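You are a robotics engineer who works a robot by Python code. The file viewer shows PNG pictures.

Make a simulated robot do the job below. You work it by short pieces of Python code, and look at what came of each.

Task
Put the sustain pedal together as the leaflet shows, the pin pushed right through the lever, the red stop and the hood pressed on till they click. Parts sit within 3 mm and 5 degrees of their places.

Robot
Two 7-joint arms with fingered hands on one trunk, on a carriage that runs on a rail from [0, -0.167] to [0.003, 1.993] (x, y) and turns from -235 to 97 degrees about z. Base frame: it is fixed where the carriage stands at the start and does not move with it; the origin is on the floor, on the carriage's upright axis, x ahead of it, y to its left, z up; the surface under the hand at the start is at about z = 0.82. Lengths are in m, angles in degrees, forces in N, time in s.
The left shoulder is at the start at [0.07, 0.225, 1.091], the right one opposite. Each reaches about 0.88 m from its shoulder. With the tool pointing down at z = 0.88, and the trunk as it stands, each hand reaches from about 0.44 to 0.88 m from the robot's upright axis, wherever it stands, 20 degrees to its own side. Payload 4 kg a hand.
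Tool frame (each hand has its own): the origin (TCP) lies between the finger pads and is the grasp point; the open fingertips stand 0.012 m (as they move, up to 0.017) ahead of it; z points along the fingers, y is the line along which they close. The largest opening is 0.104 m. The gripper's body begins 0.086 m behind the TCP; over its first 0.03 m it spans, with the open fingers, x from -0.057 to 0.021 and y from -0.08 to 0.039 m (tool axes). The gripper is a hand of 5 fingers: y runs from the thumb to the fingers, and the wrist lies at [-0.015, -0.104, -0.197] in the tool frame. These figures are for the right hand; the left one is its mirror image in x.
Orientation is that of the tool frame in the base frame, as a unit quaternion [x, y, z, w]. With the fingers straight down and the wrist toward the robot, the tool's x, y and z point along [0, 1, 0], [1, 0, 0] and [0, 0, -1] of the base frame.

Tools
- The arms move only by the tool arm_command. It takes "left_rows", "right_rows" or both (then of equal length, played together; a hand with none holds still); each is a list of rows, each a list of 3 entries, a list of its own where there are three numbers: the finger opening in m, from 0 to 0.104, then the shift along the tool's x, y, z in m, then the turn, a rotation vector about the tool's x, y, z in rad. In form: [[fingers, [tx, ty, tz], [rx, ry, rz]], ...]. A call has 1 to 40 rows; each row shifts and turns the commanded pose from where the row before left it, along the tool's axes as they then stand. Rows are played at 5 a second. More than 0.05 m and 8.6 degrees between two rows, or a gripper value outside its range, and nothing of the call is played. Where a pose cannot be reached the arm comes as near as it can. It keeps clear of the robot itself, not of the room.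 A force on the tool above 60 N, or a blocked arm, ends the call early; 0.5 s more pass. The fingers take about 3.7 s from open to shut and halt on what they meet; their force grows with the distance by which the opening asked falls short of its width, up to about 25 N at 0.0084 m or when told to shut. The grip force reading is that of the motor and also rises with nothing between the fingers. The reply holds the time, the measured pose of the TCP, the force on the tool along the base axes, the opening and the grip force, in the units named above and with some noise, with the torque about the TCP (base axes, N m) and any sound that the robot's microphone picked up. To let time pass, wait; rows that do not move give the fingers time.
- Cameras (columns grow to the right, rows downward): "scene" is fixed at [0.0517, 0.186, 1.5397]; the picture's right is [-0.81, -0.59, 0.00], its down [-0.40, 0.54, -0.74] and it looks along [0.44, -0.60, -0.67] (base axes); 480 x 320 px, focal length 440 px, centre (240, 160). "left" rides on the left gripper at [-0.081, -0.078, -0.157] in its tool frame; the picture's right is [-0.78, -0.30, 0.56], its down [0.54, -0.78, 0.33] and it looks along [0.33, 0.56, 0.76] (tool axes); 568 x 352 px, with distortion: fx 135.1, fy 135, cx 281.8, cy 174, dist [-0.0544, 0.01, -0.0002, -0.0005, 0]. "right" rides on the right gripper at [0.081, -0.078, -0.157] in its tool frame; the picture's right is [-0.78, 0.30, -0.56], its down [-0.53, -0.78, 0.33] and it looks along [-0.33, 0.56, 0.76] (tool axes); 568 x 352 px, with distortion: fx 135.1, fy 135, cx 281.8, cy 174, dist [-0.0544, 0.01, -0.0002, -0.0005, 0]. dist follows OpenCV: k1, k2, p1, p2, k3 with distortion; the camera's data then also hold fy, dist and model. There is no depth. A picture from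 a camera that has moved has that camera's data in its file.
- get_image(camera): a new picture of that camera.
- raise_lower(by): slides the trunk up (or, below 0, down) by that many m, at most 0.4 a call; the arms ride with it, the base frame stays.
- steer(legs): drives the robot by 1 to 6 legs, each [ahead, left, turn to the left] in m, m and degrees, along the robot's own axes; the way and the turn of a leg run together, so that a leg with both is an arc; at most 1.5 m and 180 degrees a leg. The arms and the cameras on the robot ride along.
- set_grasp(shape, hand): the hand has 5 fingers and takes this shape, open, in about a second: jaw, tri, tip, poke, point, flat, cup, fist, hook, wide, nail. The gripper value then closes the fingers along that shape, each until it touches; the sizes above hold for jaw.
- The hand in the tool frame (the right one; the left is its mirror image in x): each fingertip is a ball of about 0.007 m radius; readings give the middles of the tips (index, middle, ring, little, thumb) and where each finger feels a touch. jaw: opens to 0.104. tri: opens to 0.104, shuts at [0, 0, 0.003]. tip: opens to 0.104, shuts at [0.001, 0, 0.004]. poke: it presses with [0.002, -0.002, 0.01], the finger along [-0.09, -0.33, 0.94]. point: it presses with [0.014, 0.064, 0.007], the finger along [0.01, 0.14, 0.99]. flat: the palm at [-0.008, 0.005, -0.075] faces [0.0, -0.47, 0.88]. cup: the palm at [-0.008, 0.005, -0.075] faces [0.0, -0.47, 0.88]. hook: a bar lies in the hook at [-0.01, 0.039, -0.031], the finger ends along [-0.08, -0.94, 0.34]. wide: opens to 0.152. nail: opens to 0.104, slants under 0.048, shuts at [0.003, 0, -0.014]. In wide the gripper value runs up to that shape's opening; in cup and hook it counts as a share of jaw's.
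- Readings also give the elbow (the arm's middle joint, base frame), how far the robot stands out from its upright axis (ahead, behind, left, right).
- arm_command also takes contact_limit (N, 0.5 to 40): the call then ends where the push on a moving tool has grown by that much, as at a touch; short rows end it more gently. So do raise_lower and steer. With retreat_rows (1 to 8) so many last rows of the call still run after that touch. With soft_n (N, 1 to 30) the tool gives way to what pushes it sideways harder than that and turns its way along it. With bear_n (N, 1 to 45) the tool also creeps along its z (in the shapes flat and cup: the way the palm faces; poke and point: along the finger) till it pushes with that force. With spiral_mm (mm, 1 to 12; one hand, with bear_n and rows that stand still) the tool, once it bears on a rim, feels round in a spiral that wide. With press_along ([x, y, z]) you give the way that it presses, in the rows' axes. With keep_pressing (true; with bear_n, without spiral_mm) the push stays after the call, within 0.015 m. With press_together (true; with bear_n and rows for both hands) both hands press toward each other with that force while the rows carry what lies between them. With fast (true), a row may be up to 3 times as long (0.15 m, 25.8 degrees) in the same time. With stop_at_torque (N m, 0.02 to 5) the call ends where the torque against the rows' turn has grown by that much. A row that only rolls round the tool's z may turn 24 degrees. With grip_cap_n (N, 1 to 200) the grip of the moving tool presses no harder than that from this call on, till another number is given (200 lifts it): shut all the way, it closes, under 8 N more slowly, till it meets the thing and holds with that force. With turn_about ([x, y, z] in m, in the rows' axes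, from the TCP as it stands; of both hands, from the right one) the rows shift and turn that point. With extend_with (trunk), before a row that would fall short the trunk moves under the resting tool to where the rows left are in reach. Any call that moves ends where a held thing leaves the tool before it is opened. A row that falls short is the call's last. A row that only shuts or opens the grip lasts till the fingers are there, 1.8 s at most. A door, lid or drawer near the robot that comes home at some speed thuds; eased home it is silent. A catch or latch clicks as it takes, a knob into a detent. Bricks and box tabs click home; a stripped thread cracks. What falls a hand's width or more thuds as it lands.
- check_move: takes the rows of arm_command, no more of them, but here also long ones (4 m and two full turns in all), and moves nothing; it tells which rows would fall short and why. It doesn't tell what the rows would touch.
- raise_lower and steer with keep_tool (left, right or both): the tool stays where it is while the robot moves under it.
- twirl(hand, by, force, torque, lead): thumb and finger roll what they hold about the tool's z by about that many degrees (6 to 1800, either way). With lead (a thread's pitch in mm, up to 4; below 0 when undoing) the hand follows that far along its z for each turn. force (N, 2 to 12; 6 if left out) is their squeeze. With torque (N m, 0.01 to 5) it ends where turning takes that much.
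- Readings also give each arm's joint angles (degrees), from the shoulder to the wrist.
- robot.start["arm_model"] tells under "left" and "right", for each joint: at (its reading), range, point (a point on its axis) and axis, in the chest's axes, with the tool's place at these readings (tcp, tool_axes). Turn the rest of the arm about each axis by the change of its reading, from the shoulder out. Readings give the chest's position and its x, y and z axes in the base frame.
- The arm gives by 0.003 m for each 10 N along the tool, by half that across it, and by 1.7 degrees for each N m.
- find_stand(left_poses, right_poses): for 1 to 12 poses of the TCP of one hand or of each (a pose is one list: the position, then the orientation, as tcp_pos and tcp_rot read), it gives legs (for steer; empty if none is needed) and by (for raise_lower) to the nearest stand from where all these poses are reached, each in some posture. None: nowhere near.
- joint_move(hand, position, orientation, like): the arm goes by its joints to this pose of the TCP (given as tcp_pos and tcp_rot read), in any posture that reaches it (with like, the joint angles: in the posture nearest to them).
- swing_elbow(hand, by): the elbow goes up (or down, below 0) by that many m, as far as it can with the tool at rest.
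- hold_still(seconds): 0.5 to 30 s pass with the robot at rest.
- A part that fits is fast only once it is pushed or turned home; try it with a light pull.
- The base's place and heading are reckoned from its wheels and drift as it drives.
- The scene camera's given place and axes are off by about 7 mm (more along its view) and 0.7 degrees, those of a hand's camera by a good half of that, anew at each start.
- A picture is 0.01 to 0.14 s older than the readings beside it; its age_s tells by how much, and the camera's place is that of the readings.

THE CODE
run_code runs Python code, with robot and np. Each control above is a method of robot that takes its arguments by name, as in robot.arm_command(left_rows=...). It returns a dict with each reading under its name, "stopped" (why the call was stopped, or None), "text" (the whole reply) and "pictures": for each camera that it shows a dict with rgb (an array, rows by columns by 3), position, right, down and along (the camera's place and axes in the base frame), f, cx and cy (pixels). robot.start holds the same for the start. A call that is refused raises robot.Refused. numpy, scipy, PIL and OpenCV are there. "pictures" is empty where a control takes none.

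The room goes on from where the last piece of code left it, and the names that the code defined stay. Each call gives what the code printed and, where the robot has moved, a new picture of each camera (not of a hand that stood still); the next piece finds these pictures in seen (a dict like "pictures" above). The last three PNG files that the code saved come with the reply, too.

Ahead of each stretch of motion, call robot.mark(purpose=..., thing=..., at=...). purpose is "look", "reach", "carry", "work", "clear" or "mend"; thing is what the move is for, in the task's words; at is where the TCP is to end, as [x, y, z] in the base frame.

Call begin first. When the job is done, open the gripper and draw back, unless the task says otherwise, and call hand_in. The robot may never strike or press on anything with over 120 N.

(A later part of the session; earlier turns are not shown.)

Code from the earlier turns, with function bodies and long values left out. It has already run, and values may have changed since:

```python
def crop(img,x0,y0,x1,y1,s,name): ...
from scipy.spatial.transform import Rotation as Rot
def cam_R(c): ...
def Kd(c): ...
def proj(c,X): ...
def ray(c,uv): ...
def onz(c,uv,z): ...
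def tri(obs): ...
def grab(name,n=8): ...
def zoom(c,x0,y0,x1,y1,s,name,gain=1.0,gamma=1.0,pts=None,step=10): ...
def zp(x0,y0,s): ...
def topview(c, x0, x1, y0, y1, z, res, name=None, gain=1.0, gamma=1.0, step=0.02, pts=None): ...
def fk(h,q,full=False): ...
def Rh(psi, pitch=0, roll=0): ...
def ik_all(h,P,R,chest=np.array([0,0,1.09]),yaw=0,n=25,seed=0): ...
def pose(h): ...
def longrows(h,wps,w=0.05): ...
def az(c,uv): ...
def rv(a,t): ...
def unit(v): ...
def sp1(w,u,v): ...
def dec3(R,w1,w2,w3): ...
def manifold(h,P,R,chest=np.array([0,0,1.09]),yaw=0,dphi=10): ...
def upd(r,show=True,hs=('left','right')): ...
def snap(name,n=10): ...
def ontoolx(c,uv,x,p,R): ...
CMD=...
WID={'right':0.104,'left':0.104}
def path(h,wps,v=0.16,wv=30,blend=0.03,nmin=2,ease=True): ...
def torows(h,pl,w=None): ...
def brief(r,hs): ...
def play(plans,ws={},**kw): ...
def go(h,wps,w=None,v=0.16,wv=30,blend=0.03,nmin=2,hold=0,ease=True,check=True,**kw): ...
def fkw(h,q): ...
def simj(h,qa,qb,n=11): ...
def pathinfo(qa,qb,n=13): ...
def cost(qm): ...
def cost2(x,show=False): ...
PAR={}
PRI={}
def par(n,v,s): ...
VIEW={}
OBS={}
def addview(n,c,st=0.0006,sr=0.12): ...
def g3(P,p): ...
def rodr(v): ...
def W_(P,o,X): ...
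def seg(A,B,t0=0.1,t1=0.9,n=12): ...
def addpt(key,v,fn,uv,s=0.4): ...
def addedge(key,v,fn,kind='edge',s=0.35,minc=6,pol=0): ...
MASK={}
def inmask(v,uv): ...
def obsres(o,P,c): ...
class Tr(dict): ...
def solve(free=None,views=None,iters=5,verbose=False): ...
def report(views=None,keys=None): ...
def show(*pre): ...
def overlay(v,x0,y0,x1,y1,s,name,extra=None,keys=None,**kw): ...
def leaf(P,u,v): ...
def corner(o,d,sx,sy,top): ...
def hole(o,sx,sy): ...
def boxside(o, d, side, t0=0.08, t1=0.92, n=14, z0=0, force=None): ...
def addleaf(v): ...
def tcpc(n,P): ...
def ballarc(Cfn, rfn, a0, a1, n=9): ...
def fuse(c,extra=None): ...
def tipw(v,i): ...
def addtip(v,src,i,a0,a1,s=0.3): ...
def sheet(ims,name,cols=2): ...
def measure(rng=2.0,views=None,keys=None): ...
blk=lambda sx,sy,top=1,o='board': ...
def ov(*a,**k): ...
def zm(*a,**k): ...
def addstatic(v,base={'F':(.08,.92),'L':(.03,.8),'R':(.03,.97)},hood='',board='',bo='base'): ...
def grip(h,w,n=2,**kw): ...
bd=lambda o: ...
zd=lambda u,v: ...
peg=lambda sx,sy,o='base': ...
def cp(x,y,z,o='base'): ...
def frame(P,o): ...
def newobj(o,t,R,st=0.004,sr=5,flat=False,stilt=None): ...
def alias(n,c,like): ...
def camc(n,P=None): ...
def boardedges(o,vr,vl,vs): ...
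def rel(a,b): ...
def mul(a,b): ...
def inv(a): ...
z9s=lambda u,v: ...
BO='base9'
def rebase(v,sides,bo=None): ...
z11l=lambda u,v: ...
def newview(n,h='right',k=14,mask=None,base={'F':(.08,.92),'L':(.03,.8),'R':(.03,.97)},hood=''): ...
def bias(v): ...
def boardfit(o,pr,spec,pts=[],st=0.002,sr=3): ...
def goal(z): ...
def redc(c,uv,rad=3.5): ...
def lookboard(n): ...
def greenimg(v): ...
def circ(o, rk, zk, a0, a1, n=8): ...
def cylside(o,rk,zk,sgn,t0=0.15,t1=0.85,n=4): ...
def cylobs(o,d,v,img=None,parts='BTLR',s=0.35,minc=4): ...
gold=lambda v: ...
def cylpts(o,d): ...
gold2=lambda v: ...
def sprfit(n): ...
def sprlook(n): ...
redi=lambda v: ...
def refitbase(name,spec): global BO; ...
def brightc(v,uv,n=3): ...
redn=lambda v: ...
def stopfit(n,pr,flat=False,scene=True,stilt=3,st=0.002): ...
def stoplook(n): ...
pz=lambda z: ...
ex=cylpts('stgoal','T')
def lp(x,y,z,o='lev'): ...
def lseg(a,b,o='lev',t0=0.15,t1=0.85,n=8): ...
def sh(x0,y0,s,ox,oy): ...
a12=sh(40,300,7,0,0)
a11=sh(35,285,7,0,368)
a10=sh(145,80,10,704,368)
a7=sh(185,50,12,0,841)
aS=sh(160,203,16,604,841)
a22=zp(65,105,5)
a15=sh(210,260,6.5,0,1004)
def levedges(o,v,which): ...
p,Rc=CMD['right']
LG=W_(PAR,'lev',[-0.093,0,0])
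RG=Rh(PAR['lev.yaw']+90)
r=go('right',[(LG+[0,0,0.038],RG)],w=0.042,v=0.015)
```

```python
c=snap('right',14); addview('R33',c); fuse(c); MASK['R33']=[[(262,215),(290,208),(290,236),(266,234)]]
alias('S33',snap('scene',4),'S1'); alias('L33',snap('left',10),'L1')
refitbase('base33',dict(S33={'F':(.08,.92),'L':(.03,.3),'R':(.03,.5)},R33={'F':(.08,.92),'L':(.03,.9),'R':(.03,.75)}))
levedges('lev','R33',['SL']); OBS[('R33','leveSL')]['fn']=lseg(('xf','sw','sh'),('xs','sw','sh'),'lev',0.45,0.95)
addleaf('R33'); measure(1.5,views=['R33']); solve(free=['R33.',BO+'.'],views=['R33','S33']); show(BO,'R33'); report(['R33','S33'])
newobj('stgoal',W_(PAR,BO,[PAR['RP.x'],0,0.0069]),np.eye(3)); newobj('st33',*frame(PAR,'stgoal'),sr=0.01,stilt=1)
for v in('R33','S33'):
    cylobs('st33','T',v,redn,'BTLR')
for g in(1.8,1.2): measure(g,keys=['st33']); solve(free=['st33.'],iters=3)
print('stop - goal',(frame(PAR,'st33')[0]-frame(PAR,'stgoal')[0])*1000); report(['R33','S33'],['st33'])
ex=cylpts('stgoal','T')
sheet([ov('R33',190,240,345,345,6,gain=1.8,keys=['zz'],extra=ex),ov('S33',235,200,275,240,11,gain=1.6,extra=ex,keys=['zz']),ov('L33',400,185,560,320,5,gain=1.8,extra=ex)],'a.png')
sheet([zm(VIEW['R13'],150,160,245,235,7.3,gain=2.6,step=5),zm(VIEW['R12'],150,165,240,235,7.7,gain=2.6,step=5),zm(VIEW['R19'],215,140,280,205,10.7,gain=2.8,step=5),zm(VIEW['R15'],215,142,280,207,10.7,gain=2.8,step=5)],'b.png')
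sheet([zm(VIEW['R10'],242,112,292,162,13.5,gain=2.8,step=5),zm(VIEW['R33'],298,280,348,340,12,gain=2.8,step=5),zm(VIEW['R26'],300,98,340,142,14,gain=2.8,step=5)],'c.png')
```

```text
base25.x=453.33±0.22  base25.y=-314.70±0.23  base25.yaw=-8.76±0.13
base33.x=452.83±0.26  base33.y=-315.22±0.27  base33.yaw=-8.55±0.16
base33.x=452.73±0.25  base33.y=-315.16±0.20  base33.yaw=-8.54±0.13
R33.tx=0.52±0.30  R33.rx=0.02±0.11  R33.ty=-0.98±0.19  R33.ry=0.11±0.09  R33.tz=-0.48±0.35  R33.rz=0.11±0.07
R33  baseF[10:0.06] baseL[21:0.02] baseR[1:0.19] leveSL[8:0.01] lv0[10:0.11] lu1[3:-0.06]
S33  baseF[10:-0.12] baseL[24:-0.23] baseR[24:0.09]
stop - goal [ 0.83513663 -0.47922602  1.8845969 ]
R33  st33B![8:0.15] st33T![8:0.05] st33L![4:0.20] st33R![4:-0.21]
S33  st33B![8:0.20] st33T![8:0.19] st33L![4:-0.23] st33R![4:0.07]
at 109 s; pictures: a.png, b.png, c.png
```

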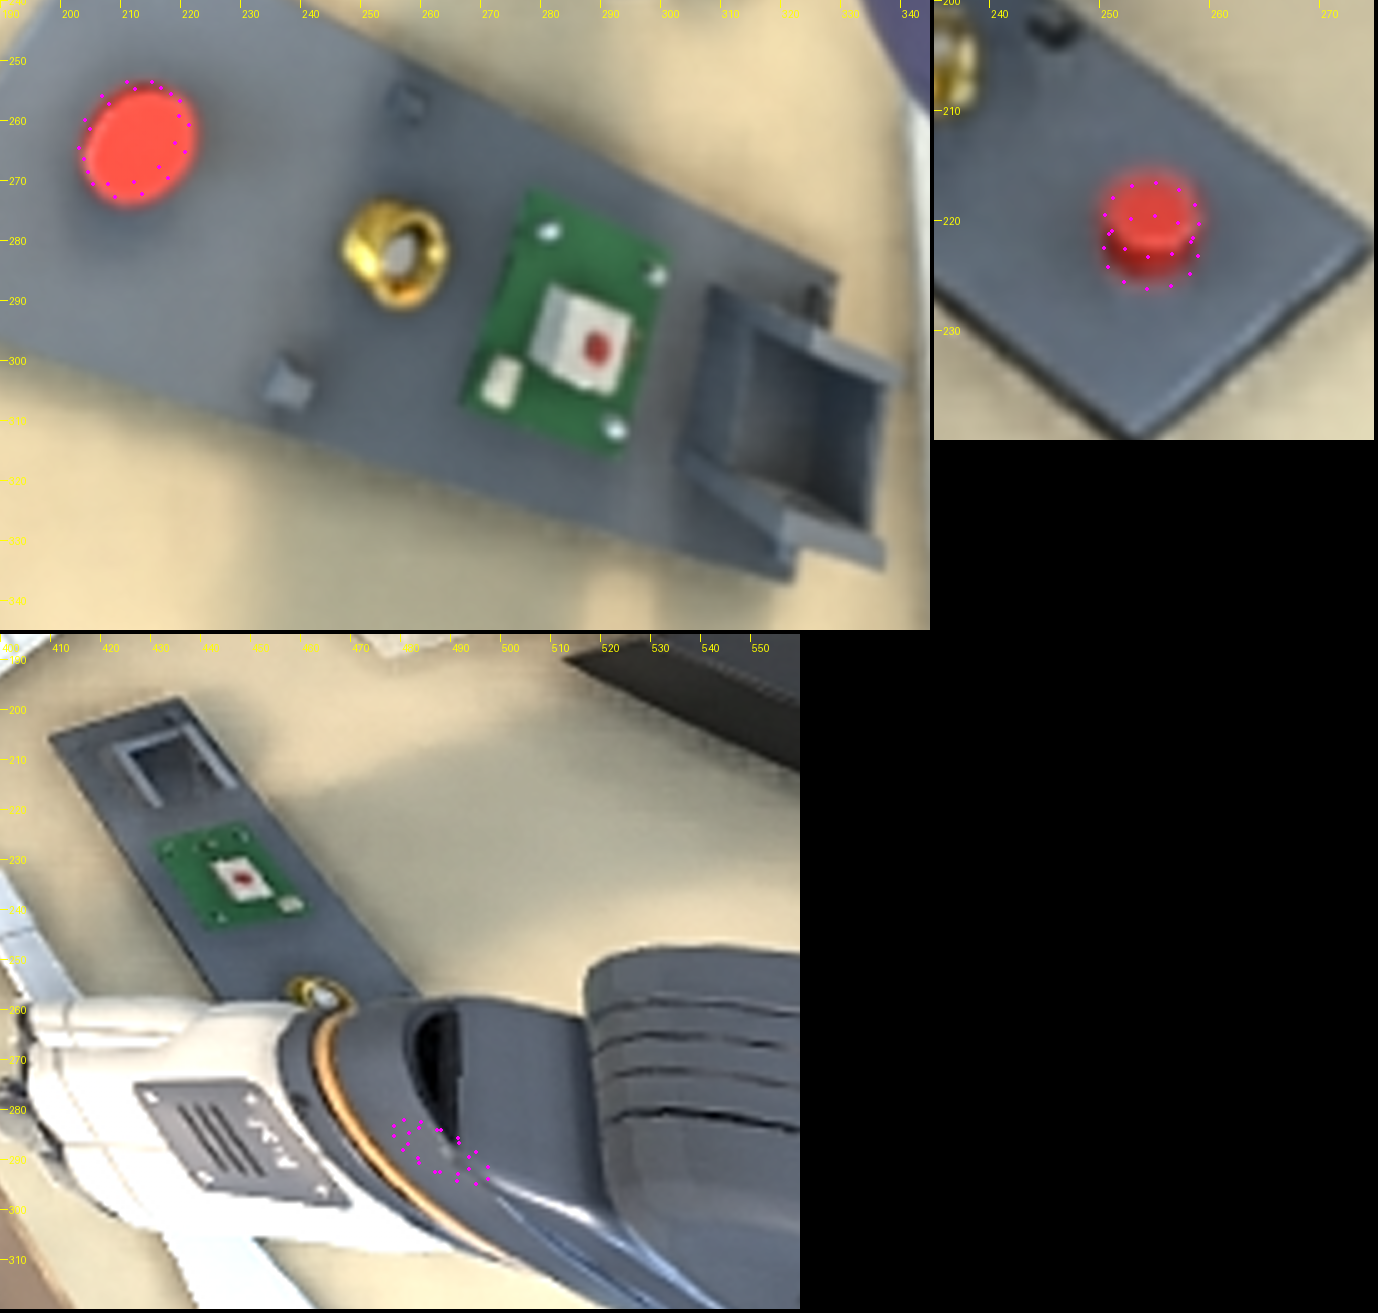

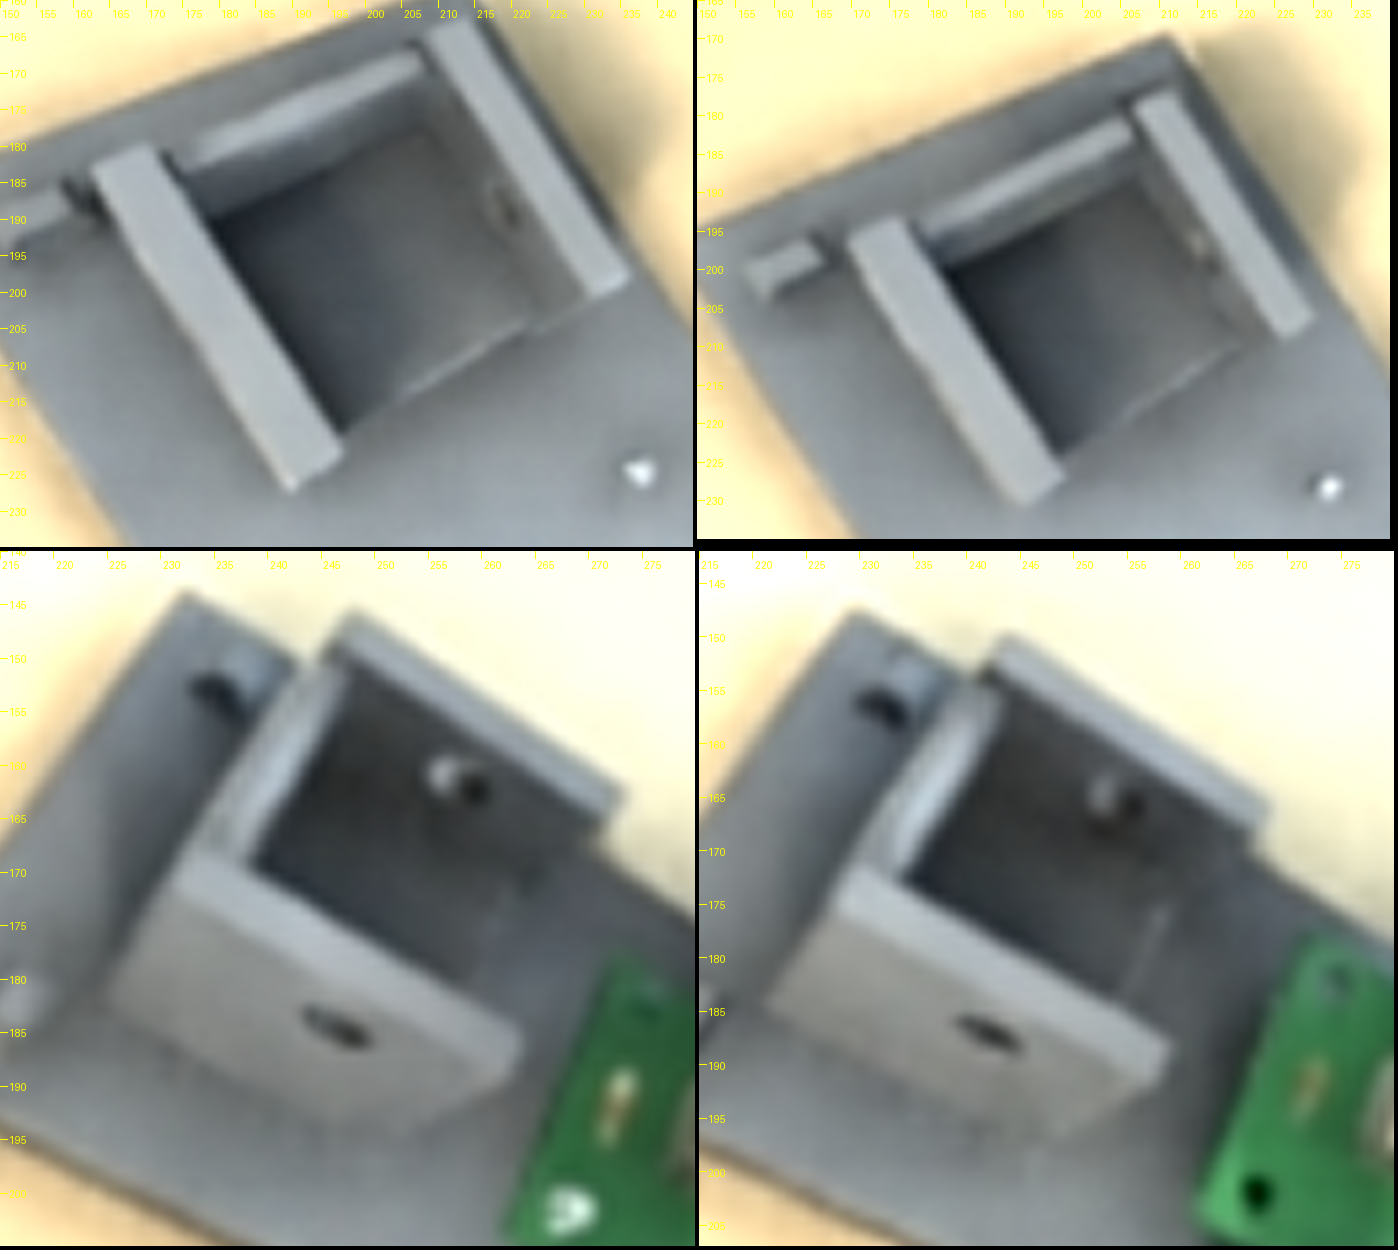

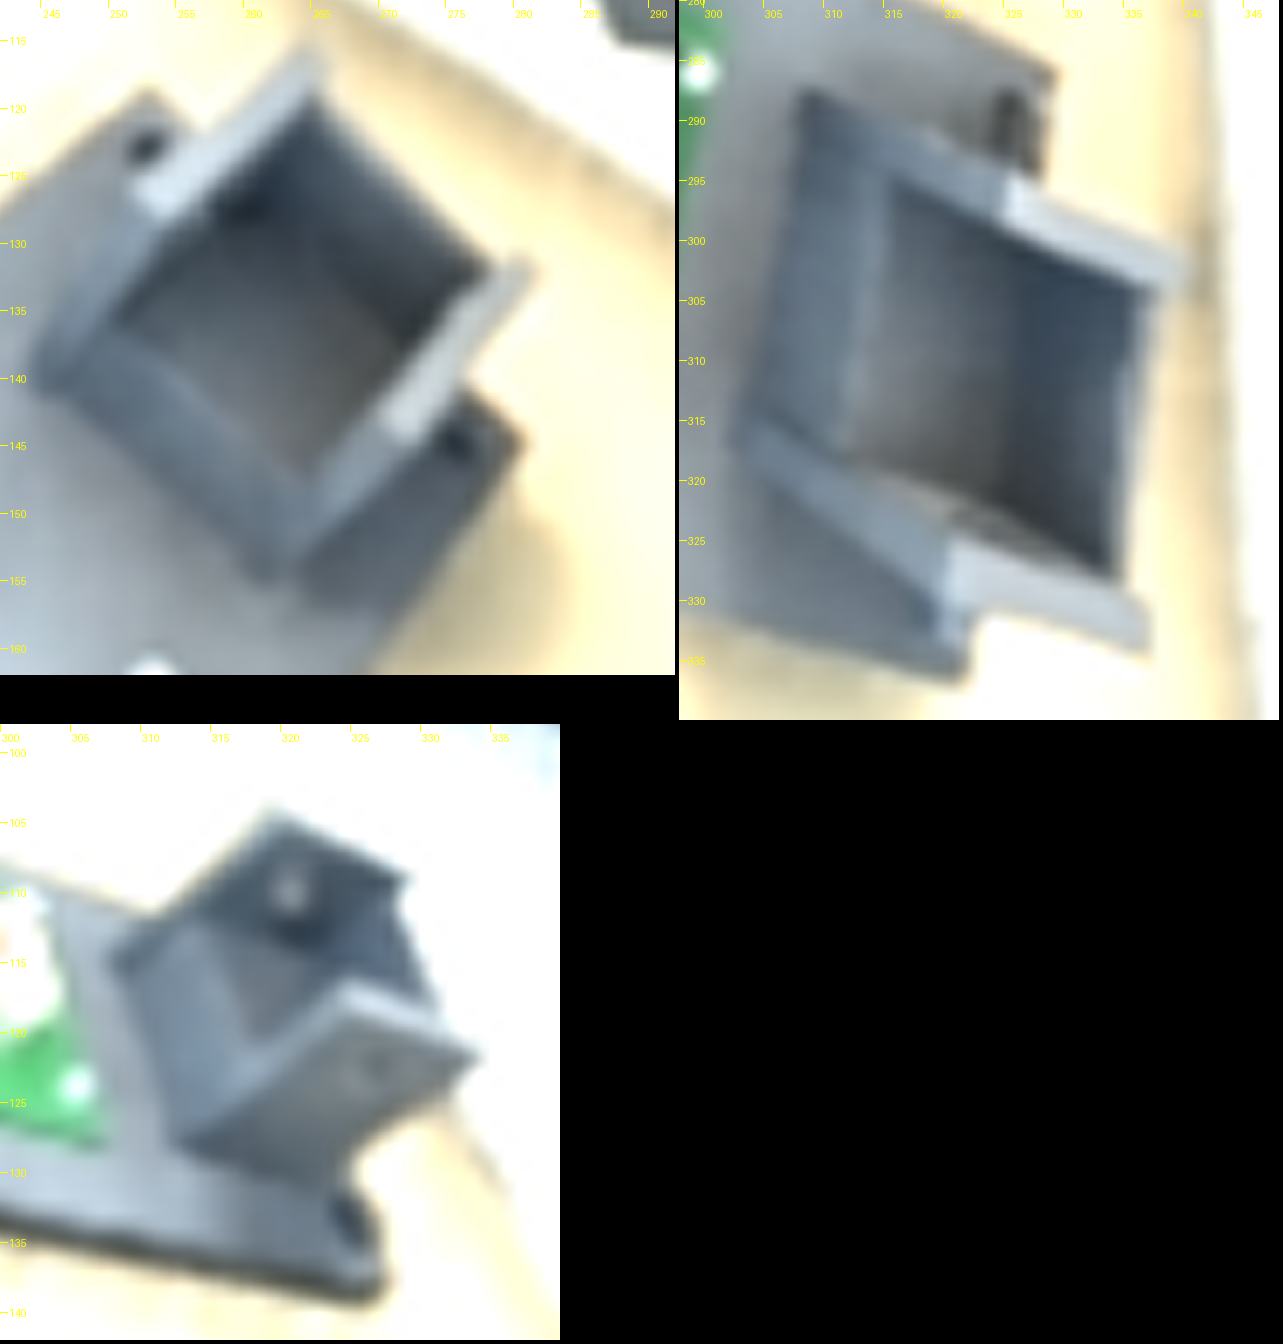

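```python
b13=sh(150,160,7.3,0,0);b12=sh(150,165,7.7,697,0);b19=sh(215,140,10.7,0,551);b15=sh(215,142,10.7,699,551);b10=sh(242,112,13.5,0,0);b33=sh(298,280,12,679,0);b26=sh(300,98,14,0,724)
par('C.xw',0.094,0.005);par('C.hw',0.037,0.005);par('C.f',0.023,0.005);par('B.top',0.0082,0.0003)
for k,o in OBS.items():
    if k[1][0]=='C' and k[1][1:].isdigit(): o['s']=max(o['s'],0.9 if o['s']>0.5 else 0.5)
L_=[('R13',('x1','yo','h'),b13(91,166)),('R13',('x1','yi','h'),b13(148,142)),('R13',('x0','yo','h'),b13(290,494)),('R13',('x0','yi','h'),b13(346,455)),('R13',('x1','-yi','h'),b13(425,36)),('R13',('x0','-yi','h'),b13(595,298)),('R13',('x0','-yo','h'),b13(632,275)),('R13',('hx','-yi','hz'),b13(503,204)),('R13',('xw','-yi','f'),b13(425,122)),
('R12',('x1','yo','h'),b12(846,237)),('R12',('x1','yi','h'),b12(897,214)),('R12',('x0','yo','h'),b12(1022,509)),('R12',('x0','yi','h'),b12(1068,478)),('R12',('x1','-yi','h'),b12(1132,105)),('R12',('x1','-yo','h'),b12(1171,88)),('R12',('x0','-yi','h'),b12(1285,339)),('R12',('x0','-yo','h'),b12(1316,319)),('R12',('hx','-yi','hz'),b12(1204,250)),('R12',('xw','-yi','f'),b12(1135,173)),
('R19',('x1','yo','h'),b19(168,884)),('R19',('x0','yo','h'),b19(508,1078)),('R19',('x0','yi','h'),b19(526,1033)),('R19',('x1','-yo','h'),b19(353,603)),('R19',('x0','-yo','h'),b19(630,792)),('R19',('hx','-yi','hz'),b19(459,783)),('R19',('hx','yo','hz'),b19(335,1028)),
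('R15',('x1','yo','h'),b15(830,902)),('R15',('x0','yo','h'),b15(1158,1087)),('R15',('x0','yi','h'),b15(1176,1045)),('R15',('x1','-yo','h'),b15(1003,627)),('R15',('x0','-yo','h'),b15(1273,806)),('R15',('hx','-yi','hz'),b15(1116,799)),('R15',('hx','yo','hz'),b15(988,1034)),
('R10',('x0','yo','h'),b10(130,191)),('R10',('x0','yi','h'),b10(163,221)),('R10',('x0','-yi','h'),b10(374,419)),('R10',('x0','-yo','h'),b10(408,448)),('R10',('x1','-yo','h'),b10(545,270))]
for i,(v,a,uv) in enumerate(L_): addpt(f'Cb{i}',v,cp(*a,'base9'),uv,0.3 if a[0]=='hx' else 0.5)
for i,(v,a,uv,o) in enumerate([('R26',('hx','yi','hz'),b26(292,892),'base25'),('R26',('hx','-yo','hz'),b26(371,1066),'base25'),('R26',('x1','-yo','h'),b26(486,1056),'base25'),('R33',('x1','-yo','h'),b33(1150,659),BO),('R33',('x1','yo','h'),b33(1194,258),BO),('R33',('x0','yo','h'),b33(1007,172),BO),('R33',('x0','yi','h'),b33(1002,222),BO),('R33',('x0','-yi','h'),b33(946,536),BO)]): addpt(f'Cc{i}',v,cp(*a,o),uv,0.45)
solve(iters=3); show('zt','C.',BO,'lev.','V.','R33'); report(['R13','R12','R19','R15','R10','R26','R33'],['C'])
LG=W_(PAR,'lev',[-0.093,0,0]); RG=Rh(PAR['lev.yaw']+90,0.5); b=bias('R33'); print(b)
r=go('right',[(LG+[0,0,0.026]-b,RG),(LG+[0,0,0.0115]-b,RG)],v=0.018,blend=0.003,contact_limit=2.5)
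```

```text
zt=820.94±0.41
C.x0=63.73±0.15  C.x1=98.72±0.18  C.yo=18.34±0.09  C.yi=13.53±0.10  C.h=42.01±0.24  C.f=22.88±1.38  C.hx=78.98±0.16  C.hz=32.66±0.29  C.xw=93.99±0.44  C.hw=37.00±5.00
base33.x=452.65±0.25  base33.y=-315.04±0.22  base33.yaw=-8.51±0.12
lev.x=504.40±0.30  lev.y=-214.92±0.23  lev.yaw=-3.88±0.10
V.xb=14.55±0.25  V.xf=-17.22±0.42  V.hw=13.06±0.09  V.hh=17.08±0.20  V.hz=8.70±0.33  V.sw=12.49±0.09  V.sh=11.57±0.18  V.xs=-136.14±0.52  V.xe=-214.52±1.14  V.ph=8.52±2.55
R33.tx=0.29±0.31  R33.rx=0.05±0.11  R33.ty=-0.83±0.29  R33.ry=0.08±0.09  R33.tz=-0.69±0.33  R33.rz=0.10±0.07
R13  Cb0(-0.2,-0.1) Cb1(0.0,-0.0) Cb2(0.6,-0.8) Cb3(0.1,0.0) Cb4(-0.1,-0.5) Cb5(-0.2,0.3) Cb6(-0.2,0.3) Cb7(0.1,-0.0) Cb8(0.1,-0.1)
R12  Cb9(0.1,-0.3) Cb10(-0.1,-0.2) Cb11(0.1,-0.0) Cb12(-0.1,0.3) Cb13(0.2,-0.1) Cb14(-0.2,-0.0) Cb15(-0.3,0.1) Cb16(-0.0,-0.1) Cb17(0.0,0.2) Cb18(-0.1,0.1)
R19  Cb19(0.6,0.3) Cb20(-0.1,0.1) Cb21(-0.1,0.4) Cb22(-0.2,0.1) Cb23(-0.0,-0.0) Cb24(0.0,-0.0) Cb25(-0.1,-0.1)
R15  Cb26(0.3,0.3) Cb27(-0.4,-0.2) Cb28(-0.4,-0.1) Cb29(0.4,0.2) Cb30(0.4,-0.1) Cb31(-0.2,-0.2) Cb32(0.1,0.0)
R10  Cb33(0.1,-0.1) Cb34(0.5,0.3) Cb35(0.2,-0.2) Cb36(0.3,0.1) Cb37(0.4,0.4)
R26  Cc0(0.2,-0.0) Cc1(-0.6,0.5) Cc2(0.5,0.3)
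R33  Cc3(-0.2,0.4) Cc4(-0.5,-0.4) Cc5(-0.2,-0.0) Cc6(-0.4,0.1) Cc7(0.2,0.1)
[ 3.92427232e-05  4.82635722e-04 -2.30288040e-04]
t 111.5 stopped: None
  right pos [ 0.4124 -0.2089  0.8325] d(mm) [ 0.8  0.2 -0.2] drot [-0.04 -0.1  -0.13] F [0.4, 0.5, -0.6] T [0.03, 0.01, 0.0] w 0.0428 gf 0.1
    idx [0.0085, 0.0277, 0.004] th [-0.0001, -0.0293, 0.0029] q [90.7, 30.9, -101.8, 94.8, 123.1, -56.7, -62.5] elbow [0.1592, -0.4909, 1.091] chest z 1.0926
  >> right joints allow a turn about the tool's z of: [40.0, -130.0]
at 112 s; pictures: scene, right
```

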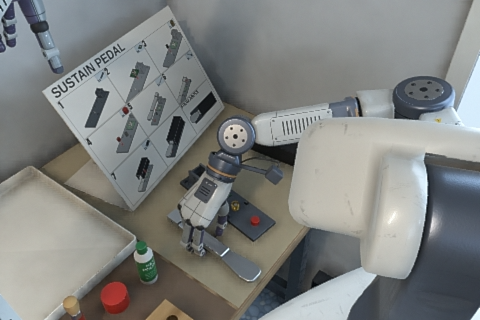

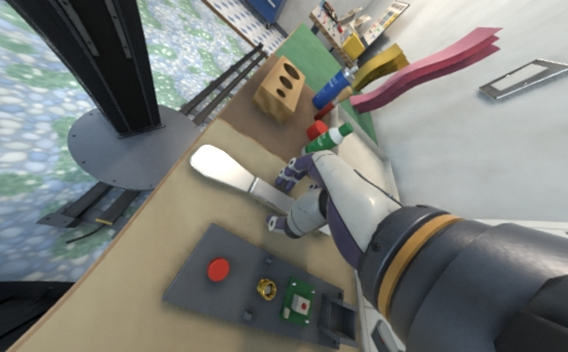

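```python
p,Rc=CMD['right']
r=play({'right':[(p+[0,0,-0.0003],Rc)]*2},bear_n=2.5)
r=grip('right',0.0,2,grip_cap_n=10,bear_n=3)
tl=W_(PAR,BO,[PAR['C.hx']-0.093,0,0.0237+0.012])
robot.mark(purpose='carry',thing='lever',at=tl.round(4).tolist())
p,Rc=CMD['right']
r=play({'right':[(p+[0,0,z],Rc) for z in(0.002,0.005,0.007,0.007,0.007)]})
MK=[[(262,205),(290,200),(290,236),(262,234)],[(272,195),(275,170),(300,150),(312,152),(300,200)]]
newview('R34',base={'F':(.08,.92),'L':(.03,.9),'R':(.03,.75)},mask=MK,k=10); alias('S34',snap('scene',3),'S1'); alias('L34',snap('left',8),'L1')
def levpts(o):
    return np.vstack([lseg(a,b,o,0,1,n)(PAR,0) for a,b,n in[(('xb','hw','hh'),('xb','-hw','hh'),4),(('xb','hw','hh'),('xf','hw','hh'),4),(('xb','-hw','hh'),('xf','-hw','hh'),4),(('xf','sw','sh'),('xs','sw','sh'),12),(('xf','-sw','sh'),('xs','-sw','sh'),12),(('xs','sw','sh'),('xs','-sw','sh'),4),(('xe',0.008,'ph'),('xe',-0.008,'ph'),3)]])
t,R=frame(PAR,'lev'); newobj('lv34',t+[0,0,0.005],R); ex=levpts('lv34')
sheet([ov('R34',180,135,340,245,6,gain=1.3,keys=['zz'],extra=ex),ov('L34',380,220,430,270,9,gain=1.5,extra=ex),ov('S34',160,195,270,290,7,gain=1.5,extra=ex,keys=['zz'])],'a.png')
```

```text
t 112.2 stopped: None
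  right pos [ 0.4123 -0.2087  0.8322] d(mm) [ 0.7  0.4 -0.2] drot [0.07 0.01 0.1 ] F [-0.6, -0.2, 4.6] T [-0.12, 0.03, 0.0] w 0.0428 gf 0.1
    idx [0.0085, 0.0277, 0.004] th [-0.0001, -0.0293, 0.0029] q [90.6, 30.8, -101.8, 94.8, 122.9, -56.7, -62.4] elbow [0.1592, -0.4909, 1.091] chest z 1.093
  >> right_touch: [-, -, -, -, [0.0039, -0.0322, 0.0116]]
  >> right joints allow a turn about the tool's z of: [40.0, -130.0]
t 114.4 stopped: None
  right pos [ 0.4124 -0.2091  0.8325] d(mm) [ 0.1 -0.4  0.3] drot [-0.04  0.02  0.1 ] F [-0.6, -1.1, 2.6] T [-0.08, -0.04, 0.02] w 0.0182 gf 9.7
    idx [0.0087, 0.0129, 0.0038] th [0.0, -0.0221, 0.0026] q [90.7, 30.8, -101.7, 94.8, 122.9, -56.8, -62.4] elbow [0.1577, -0.488, 1.0887] chest z 1.0929
  >> left_mean force: [-0.07, 0.2, -0.12]
  >> right_mean force: [-0.38, -1.58, 2.12]
  >> right_touch: [[0.0087, 0.0086, 0.0043], [-0.0087, 0.0095, 0.0042], -, -, [0.0006, -0.0185, 0.0053]]
  >> right joints allow a turn about the tool's z of: [40.0, -130.0]
t 115.6 stopped: None
  right pos [ 0.413  -0.2092  0.8393] d(mm) [ 0.6 -0.1 -0.2] drot [0.07 0.01 0.1 ] F [-0.6, 0.5, -1.1] T [-0.01, -0.01, -0.02] w 0.0171 gf 10.4
    idx [0.0083, 0.0141, 0.0051] th [0.0008, -0.0216, 0.0027] q [91.0, 31.1, -101.2, 95.1, 123.2, -57.3, -62.1] elbow [0.1569, -0.4879, 1.0962] chest z 1.0929
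  >> left_mean force: [0.15, -0.06, 0.11]
  >> right_mean force: [0.61, -0.23, -1.08]
  >> right_touch: [[0.0081, 0.0094, 0.0042], [-0.0085, 0.009, 0.0045], -, -, [0.0011, -0.0173, 0.0022]]
  >> right joints allow a turn about the tool's z of: [40.0, -130.0]
R34 tcp by vision [ 0.4122 -0.2086  0.8381] minus cmd [-0.2  0.5 -1.4] [0.11 0.04 0.12]
at 116 s; pictures: scene, right, a.png
```

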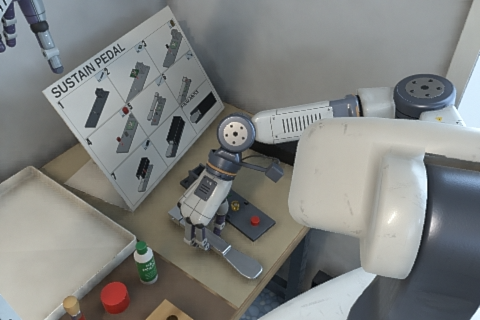

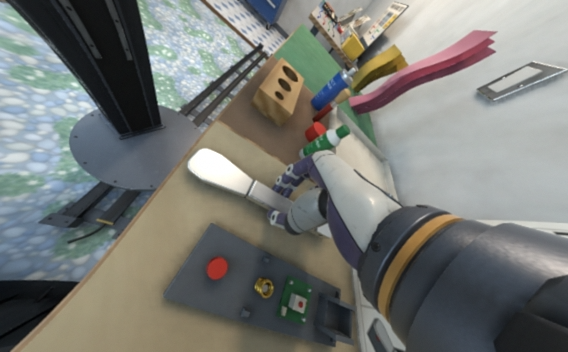

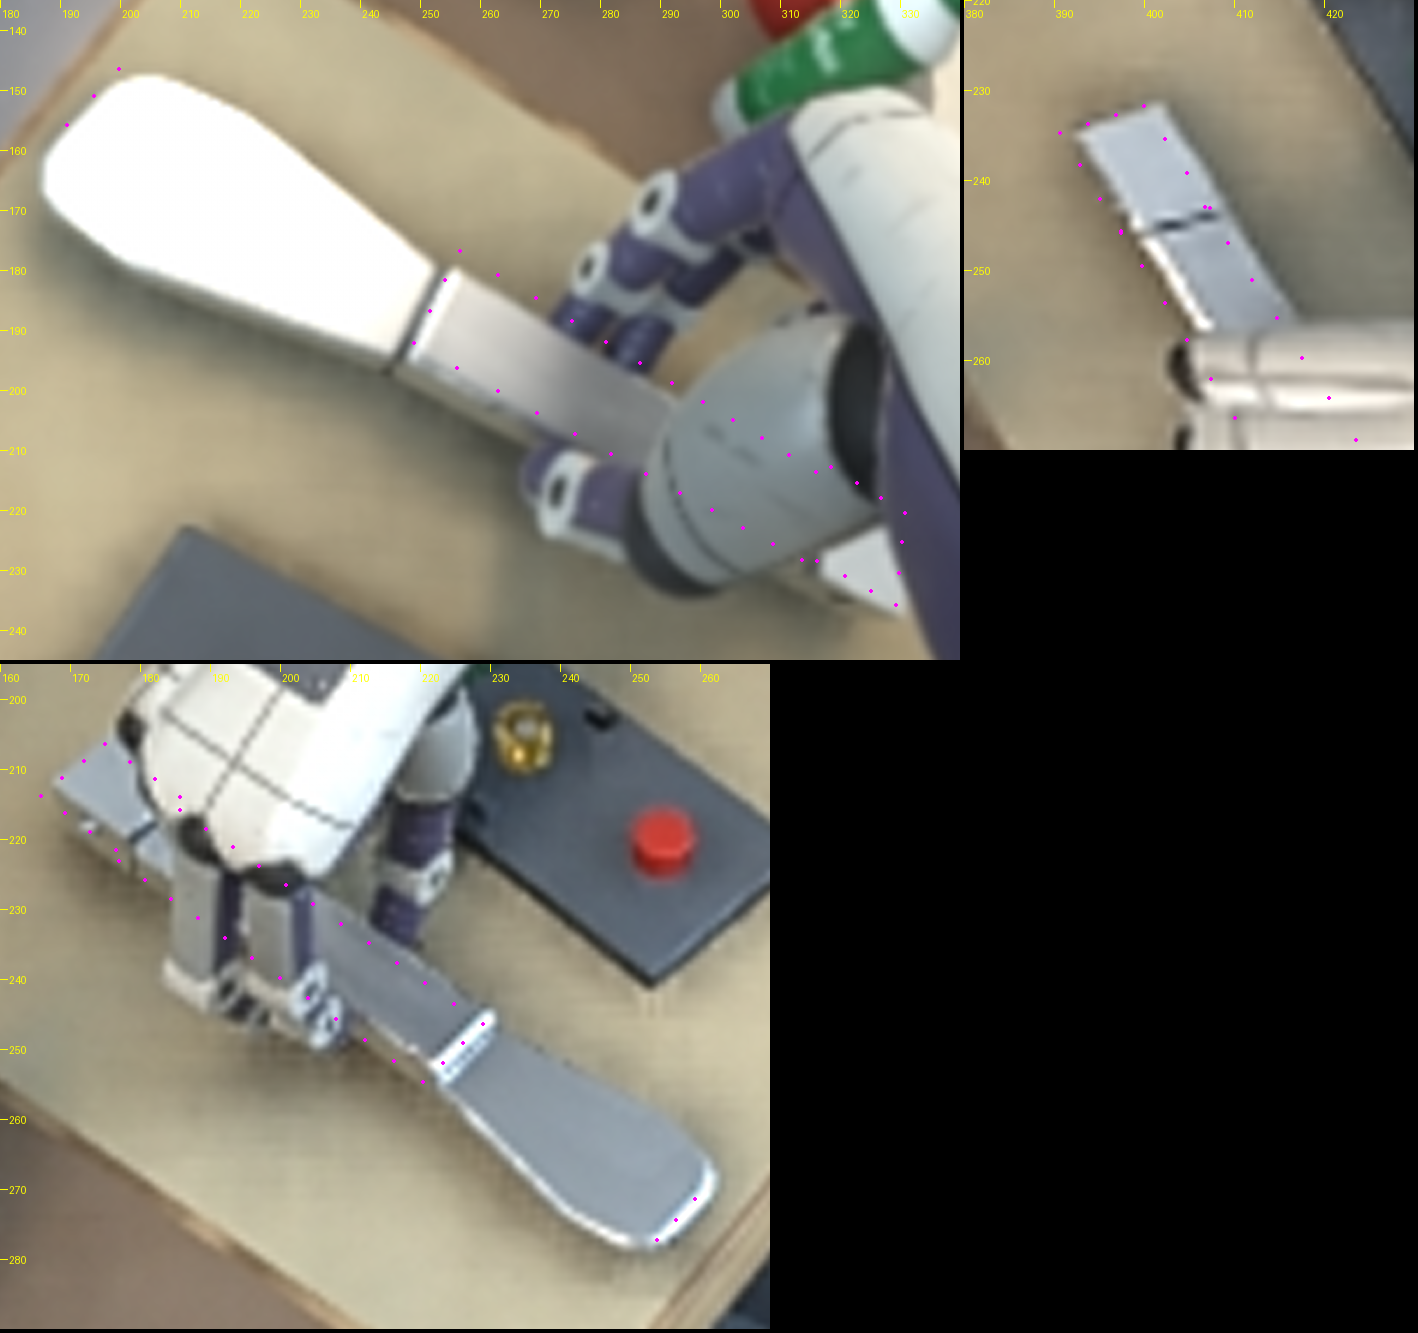

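```python
r=upd(robot.hold_still(seconds=2),False); brief(r,['right'])
newview('R35',base={'F':(.08,.92),'L':(.03,.9),'R':(.03,.75)},mask=MK,k=10); alias('S35',snap('scene',3),'S1'); alias('L35',snap('left',8),'L1')
E_=dict(K=(('xb','hw','hh'),('xb','-hw','hh')),HL=(('xb','hw','hh'),('xf','hw','hh')),HR=(('xb','-hw','hh'),('xf','-hw','hh')),SL=(('xf','sw','sh'),('xs','sw','sh')),SR=(('xf','-sw','sh'),('xs','-sw','sh')),
  PL=(('xs','p1','ph'),(-0.185,'p2','ph')),PR=(('xs','-p1','ph'),(-0.185,'-p2','ph')),E=(('xe',0.009,'ph'),('xe',-0.009,'ph')))
par('V.p1',0.0125,0.002);par('V.p2',0.020,0.003)
def ledges(o,v,spec,s=0.4):
    for k,tr in spec.items(): addedge(o+'e'+k+'!',v,lseg(*E_[k],o,*(tr or (0.15,0.85)),n=10 if k[0] in'SP' else 5),s=s,minc=4)
for v in('R22','R24','R33','L1','S1','R28'): ledges('lev',v,dict(PL=0,PR=0,E=0))
for g in(2.5,1.5): measure(g,keys=['leveP','leveE']); solve(free=['V.p','V.xe'],iters=3)
show('V.p','V.xe'); report(['R22','R24','R33','L1','S1','R28'],['leveP','leveE'])
def levfit(n,pr,spec,st=0.003,sr=3):
    o='lv'+n; newobj(o,*pr,st=st,sr=sr)
    for v,sp in spec.items(): ledges(o,v+n,sp)
    for g in(2.2,1.5,1.2): measure(g,keys=[o]); solve(free=[o+'.'],iters=3)
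    show(o+'.'); report([v+n for v in spec],[o]); h=rel(tcpc('R'+n,PAR),frame(PAR,o)); print('hole in tool',(h[0]*1000).round(2),'grip pt',((h[0]+h[1]@[-0.093,0,0])*1000).round(2)); return h
t,R=frame(PAR,'lev'); SPEC={'R':dict(SL=(.8,.97),PL=0,PR=0,E=0,HR=(.1,.8)),'L':dict(K=0,HL=0,HR=0,SL=(.03,.22),SR=(.03,.22)),'S':dict(K=0,SR=(.75,.97),PL=0,PR=0,E=0)}
h34=levfit('34',(t+[0,-0.004,0.006],R),SPEC); h35=levfit('35',frame(PAR,'lv34'),SPEC)
ex=levpts('lv35'); sheet([ov('R35',180,135,340,245,6,gain=1.3,keys=['zz'],extra=ex),ov('L35',380,220,430,270,9,gain=1.5,extra=ex,keys=['zz']),ov('S35',160,195,270,290,7,gain=1.5,extra=ex,keys=['zz'])],'a.png')
```

```text
t 117.6 stopped: None
  right pos [ 0.413  -0.2092  0.8393] d(mm) [ 0.6 -0.1 -0.2] drot [0.07 0.01 0.1 ] F [0.5, 0.6, -1.3] T [-0.02, -0.01, -0.02] w 0.0171 gf 10.1
    idx [0.0083, 0.0141, 0.0051] th [0.0008, -0.0216, 0.0027] q [91.0, 31.1, -101.2, 95.1, 123.1, -57.3, -62.1] elbow [0.1569, -0.4879, 1.0962] chest z 1.0929
  >> left_mean force: [-0.12, 0.21, 0.13]
  >> right_mean force: [-0.09, -0.22, -1.3]
  >> right_touch: [[0.0079, 0.0089, 0.0034], [-0.0078, 0.0086, 0.0032], -, -, [0.001, -0.0172, 0.0035]]
R35 tcp by vision [ 0.4122 -0.2086  0.8384] minus cmd [-0.2  0.5 -1.1] [0.16 0.02 0.07]
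V.ph=8.10±0.18  V.p1=12.07±0.16  V.p2=19.54±0.15
V.xe=-214.53±0.08
R22  levePL![10:-0.23] levePR![10:-0.10] leveE![5:0.08]
R24  levePL![10:-0.43] levePR![10:-0.24] leveE![5:-0.16]
R33  levePL![10:-0.03] levePR![10:-0.36] leveE![5:0.22]
L1  levePL![10:-0.45] levePR![10:0.11] leveE![5:-0.02]
S1  levePL![10:-0.29] levePR![10:-0.50] leveE![5:-0.63]
R28  levePL![10:0.51] levePR![10:-0.11] leveE![5:0.29]
lv34.x=504.13±0.17  lv34.y=-220.21±0.31  lv34.yaw=-4.30±0.11  lv34.z=8.25±0.52  lv34.roll=-3.56±0.86  lv34.pitch=-1.66±0.21
R34  lv34eSL![10:-0.06] lv34ePL![10:-0.10] lv34ePR![10:-0.04] lv34eE![5:0.27] lv34eHR![5:0.05]
L34  lv34eK![5:-0.10] lv34eHL![5:0.01] lv34eHR![5:-0.09] lv34eSL![10:-0.15] lv34eSR![10:-0.00]
S34  lv34eK![4:-0.16] lv34eSR![9:0.37] lv34ePL![10:-0.12] lv34ePR![5:0.70] lv34eE![5:-0.47]
hole in tool [-92.53  -5.62   8.79] grip pt [ 0.43 -4.87 11.56]
lv35.x=504.16±0.16  lv35.y=-220.11±0.32  lv35.yaw=-4.33±0.11  lv35.z=8.14±0.50  lv35.roll=-3.24±0.88  lv35.pitch=-1.58±0.21
R35  lv35eSL![10:-0.07] lv35ePL![10:-0.08] lv35ePR![10:-0.04] lv35eE![5:0.29] lv35eHR![5:0.02]
L35  lv35eK![5:-0.12] lv35eHL![5:0.05] lv35eHR![5:-0.04] lv35eSL![10:-0.12] lv35eSR![10:0.01]
S35  lv35eK![5:-0.05] lv35eSR![5:0.04] lv35ePL![10:-0.01] lv35ePR![4:0.87] lv35eE![5:-0.40]
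hole in tool [-92.49  -5.48   9.25] grip pt [ 0.48 -4.73 11.86]
at 118 s; pictures: scene, a.png
```

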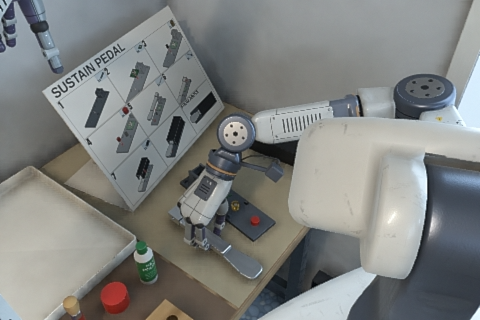

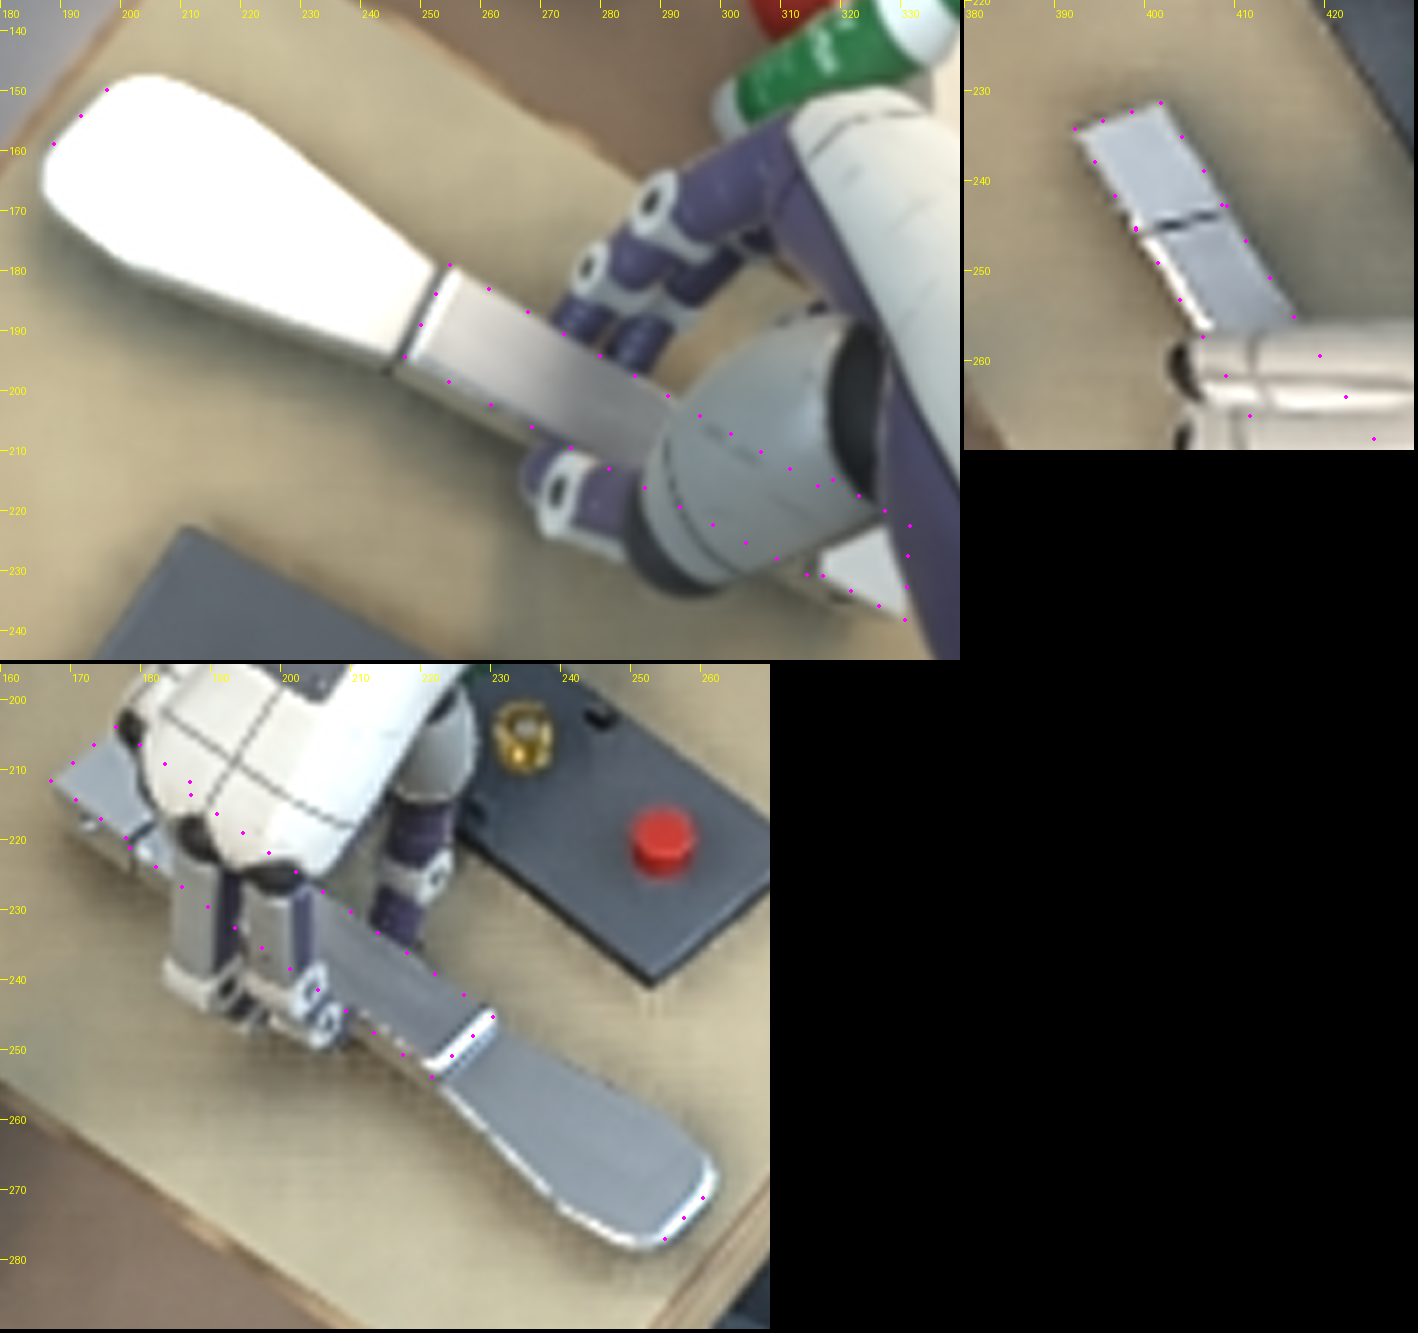

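```python
HELD=((h34[0]+h35[0])/2,Rot.from_matrix([h34[1],h35[1]]).mean().as_matrix())
def lgoal(dx,z): return mul(mul(frame(PAR,BO),(np.array([PAR['C.hx']+dx,0,z]),np.eye(3))),inv(HELD))
pg,Rg=lgoal(-0.0025,0.0455); b=bias('R35'); p,Rc=CMD['right']; print(pg,b)
r=go('right',[(p+[0,-0.01,0.044],Rc),(pg-b+[0,0,0.007],Rg),(pg-b,Rg)],v=0.06,blend=0.012)
def levlook(n,spec=None):
    newview('R'+n,base={'F':(.06,.25),'R':(.03,.4)},mask=MK,k=10,hood=''); alias('S'+n,snap('scene',3),'S1'); alias('L'+n,snap('left',12),'L1')
    h=levfit(n,mul(tcpc('R'+n,PAR),HELD),spec or SPEC,st=0.001,sr=1.5)
    t,R=rel(frame(PAR,BO),frame(PAR,'lv'+n)); print('hole foot in base',((t-[PAR['C.hx'],0,0])*1000).round(2),'hub top',((t+R@[0,0,0.017]-[PAR['C.hx'],0,0])*1000).round(2),np.degrees(Rot.from_matrix(R).as_rotvec()).round(2))
    t2,R2=rel(frame(PAR,BO),mul(tcpc('R'+n,PAR),HELD)); print('by grasp',((t2-[PAR['C.hx'],0,0])*1000).round(2))
    ex=np.vstack([levpts('lv'+n),[cp(x,y,'h',BO)(PAR,0) for x in('x0','x1') for y in('yo','yi','-yi','-yo')]])
    sheet([ov('R'+n,180,135,345,255,5.3,gain=1.4,keys=['zz'],extra=ex),ov('L'+n,410,192,458,240,11,gain=1.6,extra=ex,keys=['zz']),ov('S'+n,175,148,290,240,6.5,gain=1.5,extra=ex,keys=['zz']),zm(VIEW['L'+n],415,195,455,235,15,gain=1.6)],'a.png'); return t,R
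t,R=levlook('36')
```

```text
[ 0.43764225 -0.30877845  0.87844464] [-0.00015914  0.00049599 -0.0010671 ]
t 121.0 stopped: None
  right pos [ 0.439  -0.3086  0.8784] d(mm) [ 1.2  0.7 -1.1] drot [-0.13  0.16 -0.04] F [0.5, 0.5, -1.7] T [0.0, 0.02, -0.01] w 0.0177 gf 10.2
    idx [0.0094, 0.0128, 0.0043] th [0.0002, -0.0222, 0.0033] q [90.7, 36.1, -95.6, 80.6, 130.9, -71.0, -72.5] elbow [0.134, -0.5038, 1.0952] chest z 1.0925
  >> right_touch: [[0.0099, 0.0081, 0.0042], [-0.0096, 0.0081, 0.0031], -, -, [-0.0002, -0.0167, 0.0028]]
  >> right joints allow a turn about the tool's z of: [60.0, -110.0]
R36 tcp by vision [ 0.4377 -0.308   0.8793] minus cmd [-0.1  1.2 -0.3] [-0.2   0.23 -0.05]
lv36.x=528.55±0.16  lv36.y=-326.35±0.27  lv36.yaw=-8.74±0.10  lv36.z=47.12±0.35  lv36.roll=0.66±0.74  lv36.pitch=-0.60±0.15
R36  lv36eSL![9:-0.12] lv36ePL![10:-0.17] lv36ePR![10:0.17] lv36eE![5:-0.08] lv36eHR![5:-0.03]
L36  lv36eK![5:0.43] lv36eHL![5:-0.01] lv36eHR![5:-0.17] lv36eSL![9:0.00] lv36eSR![7:0.19]
S36  lv36eK![5:-0.03] lv36eSR![8:0.09] lv36ePL![3:-1.13] lv36ePR![10:0.22] lv36eE![5:-0.28]
hole in tool [-92.86  -6.03   7.86] grip pt [ 0.05 -5.08 11.86]
hole foot in base [-2.240e+00  4.000e-02  4.712e+01] hub top [-2.42 -0.15 64.12] [ 0.65 -0.6  -0.23]
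by grasp [-2.64  0.59 46.01]
at 121 s; pictures: scene, right, a.png
```

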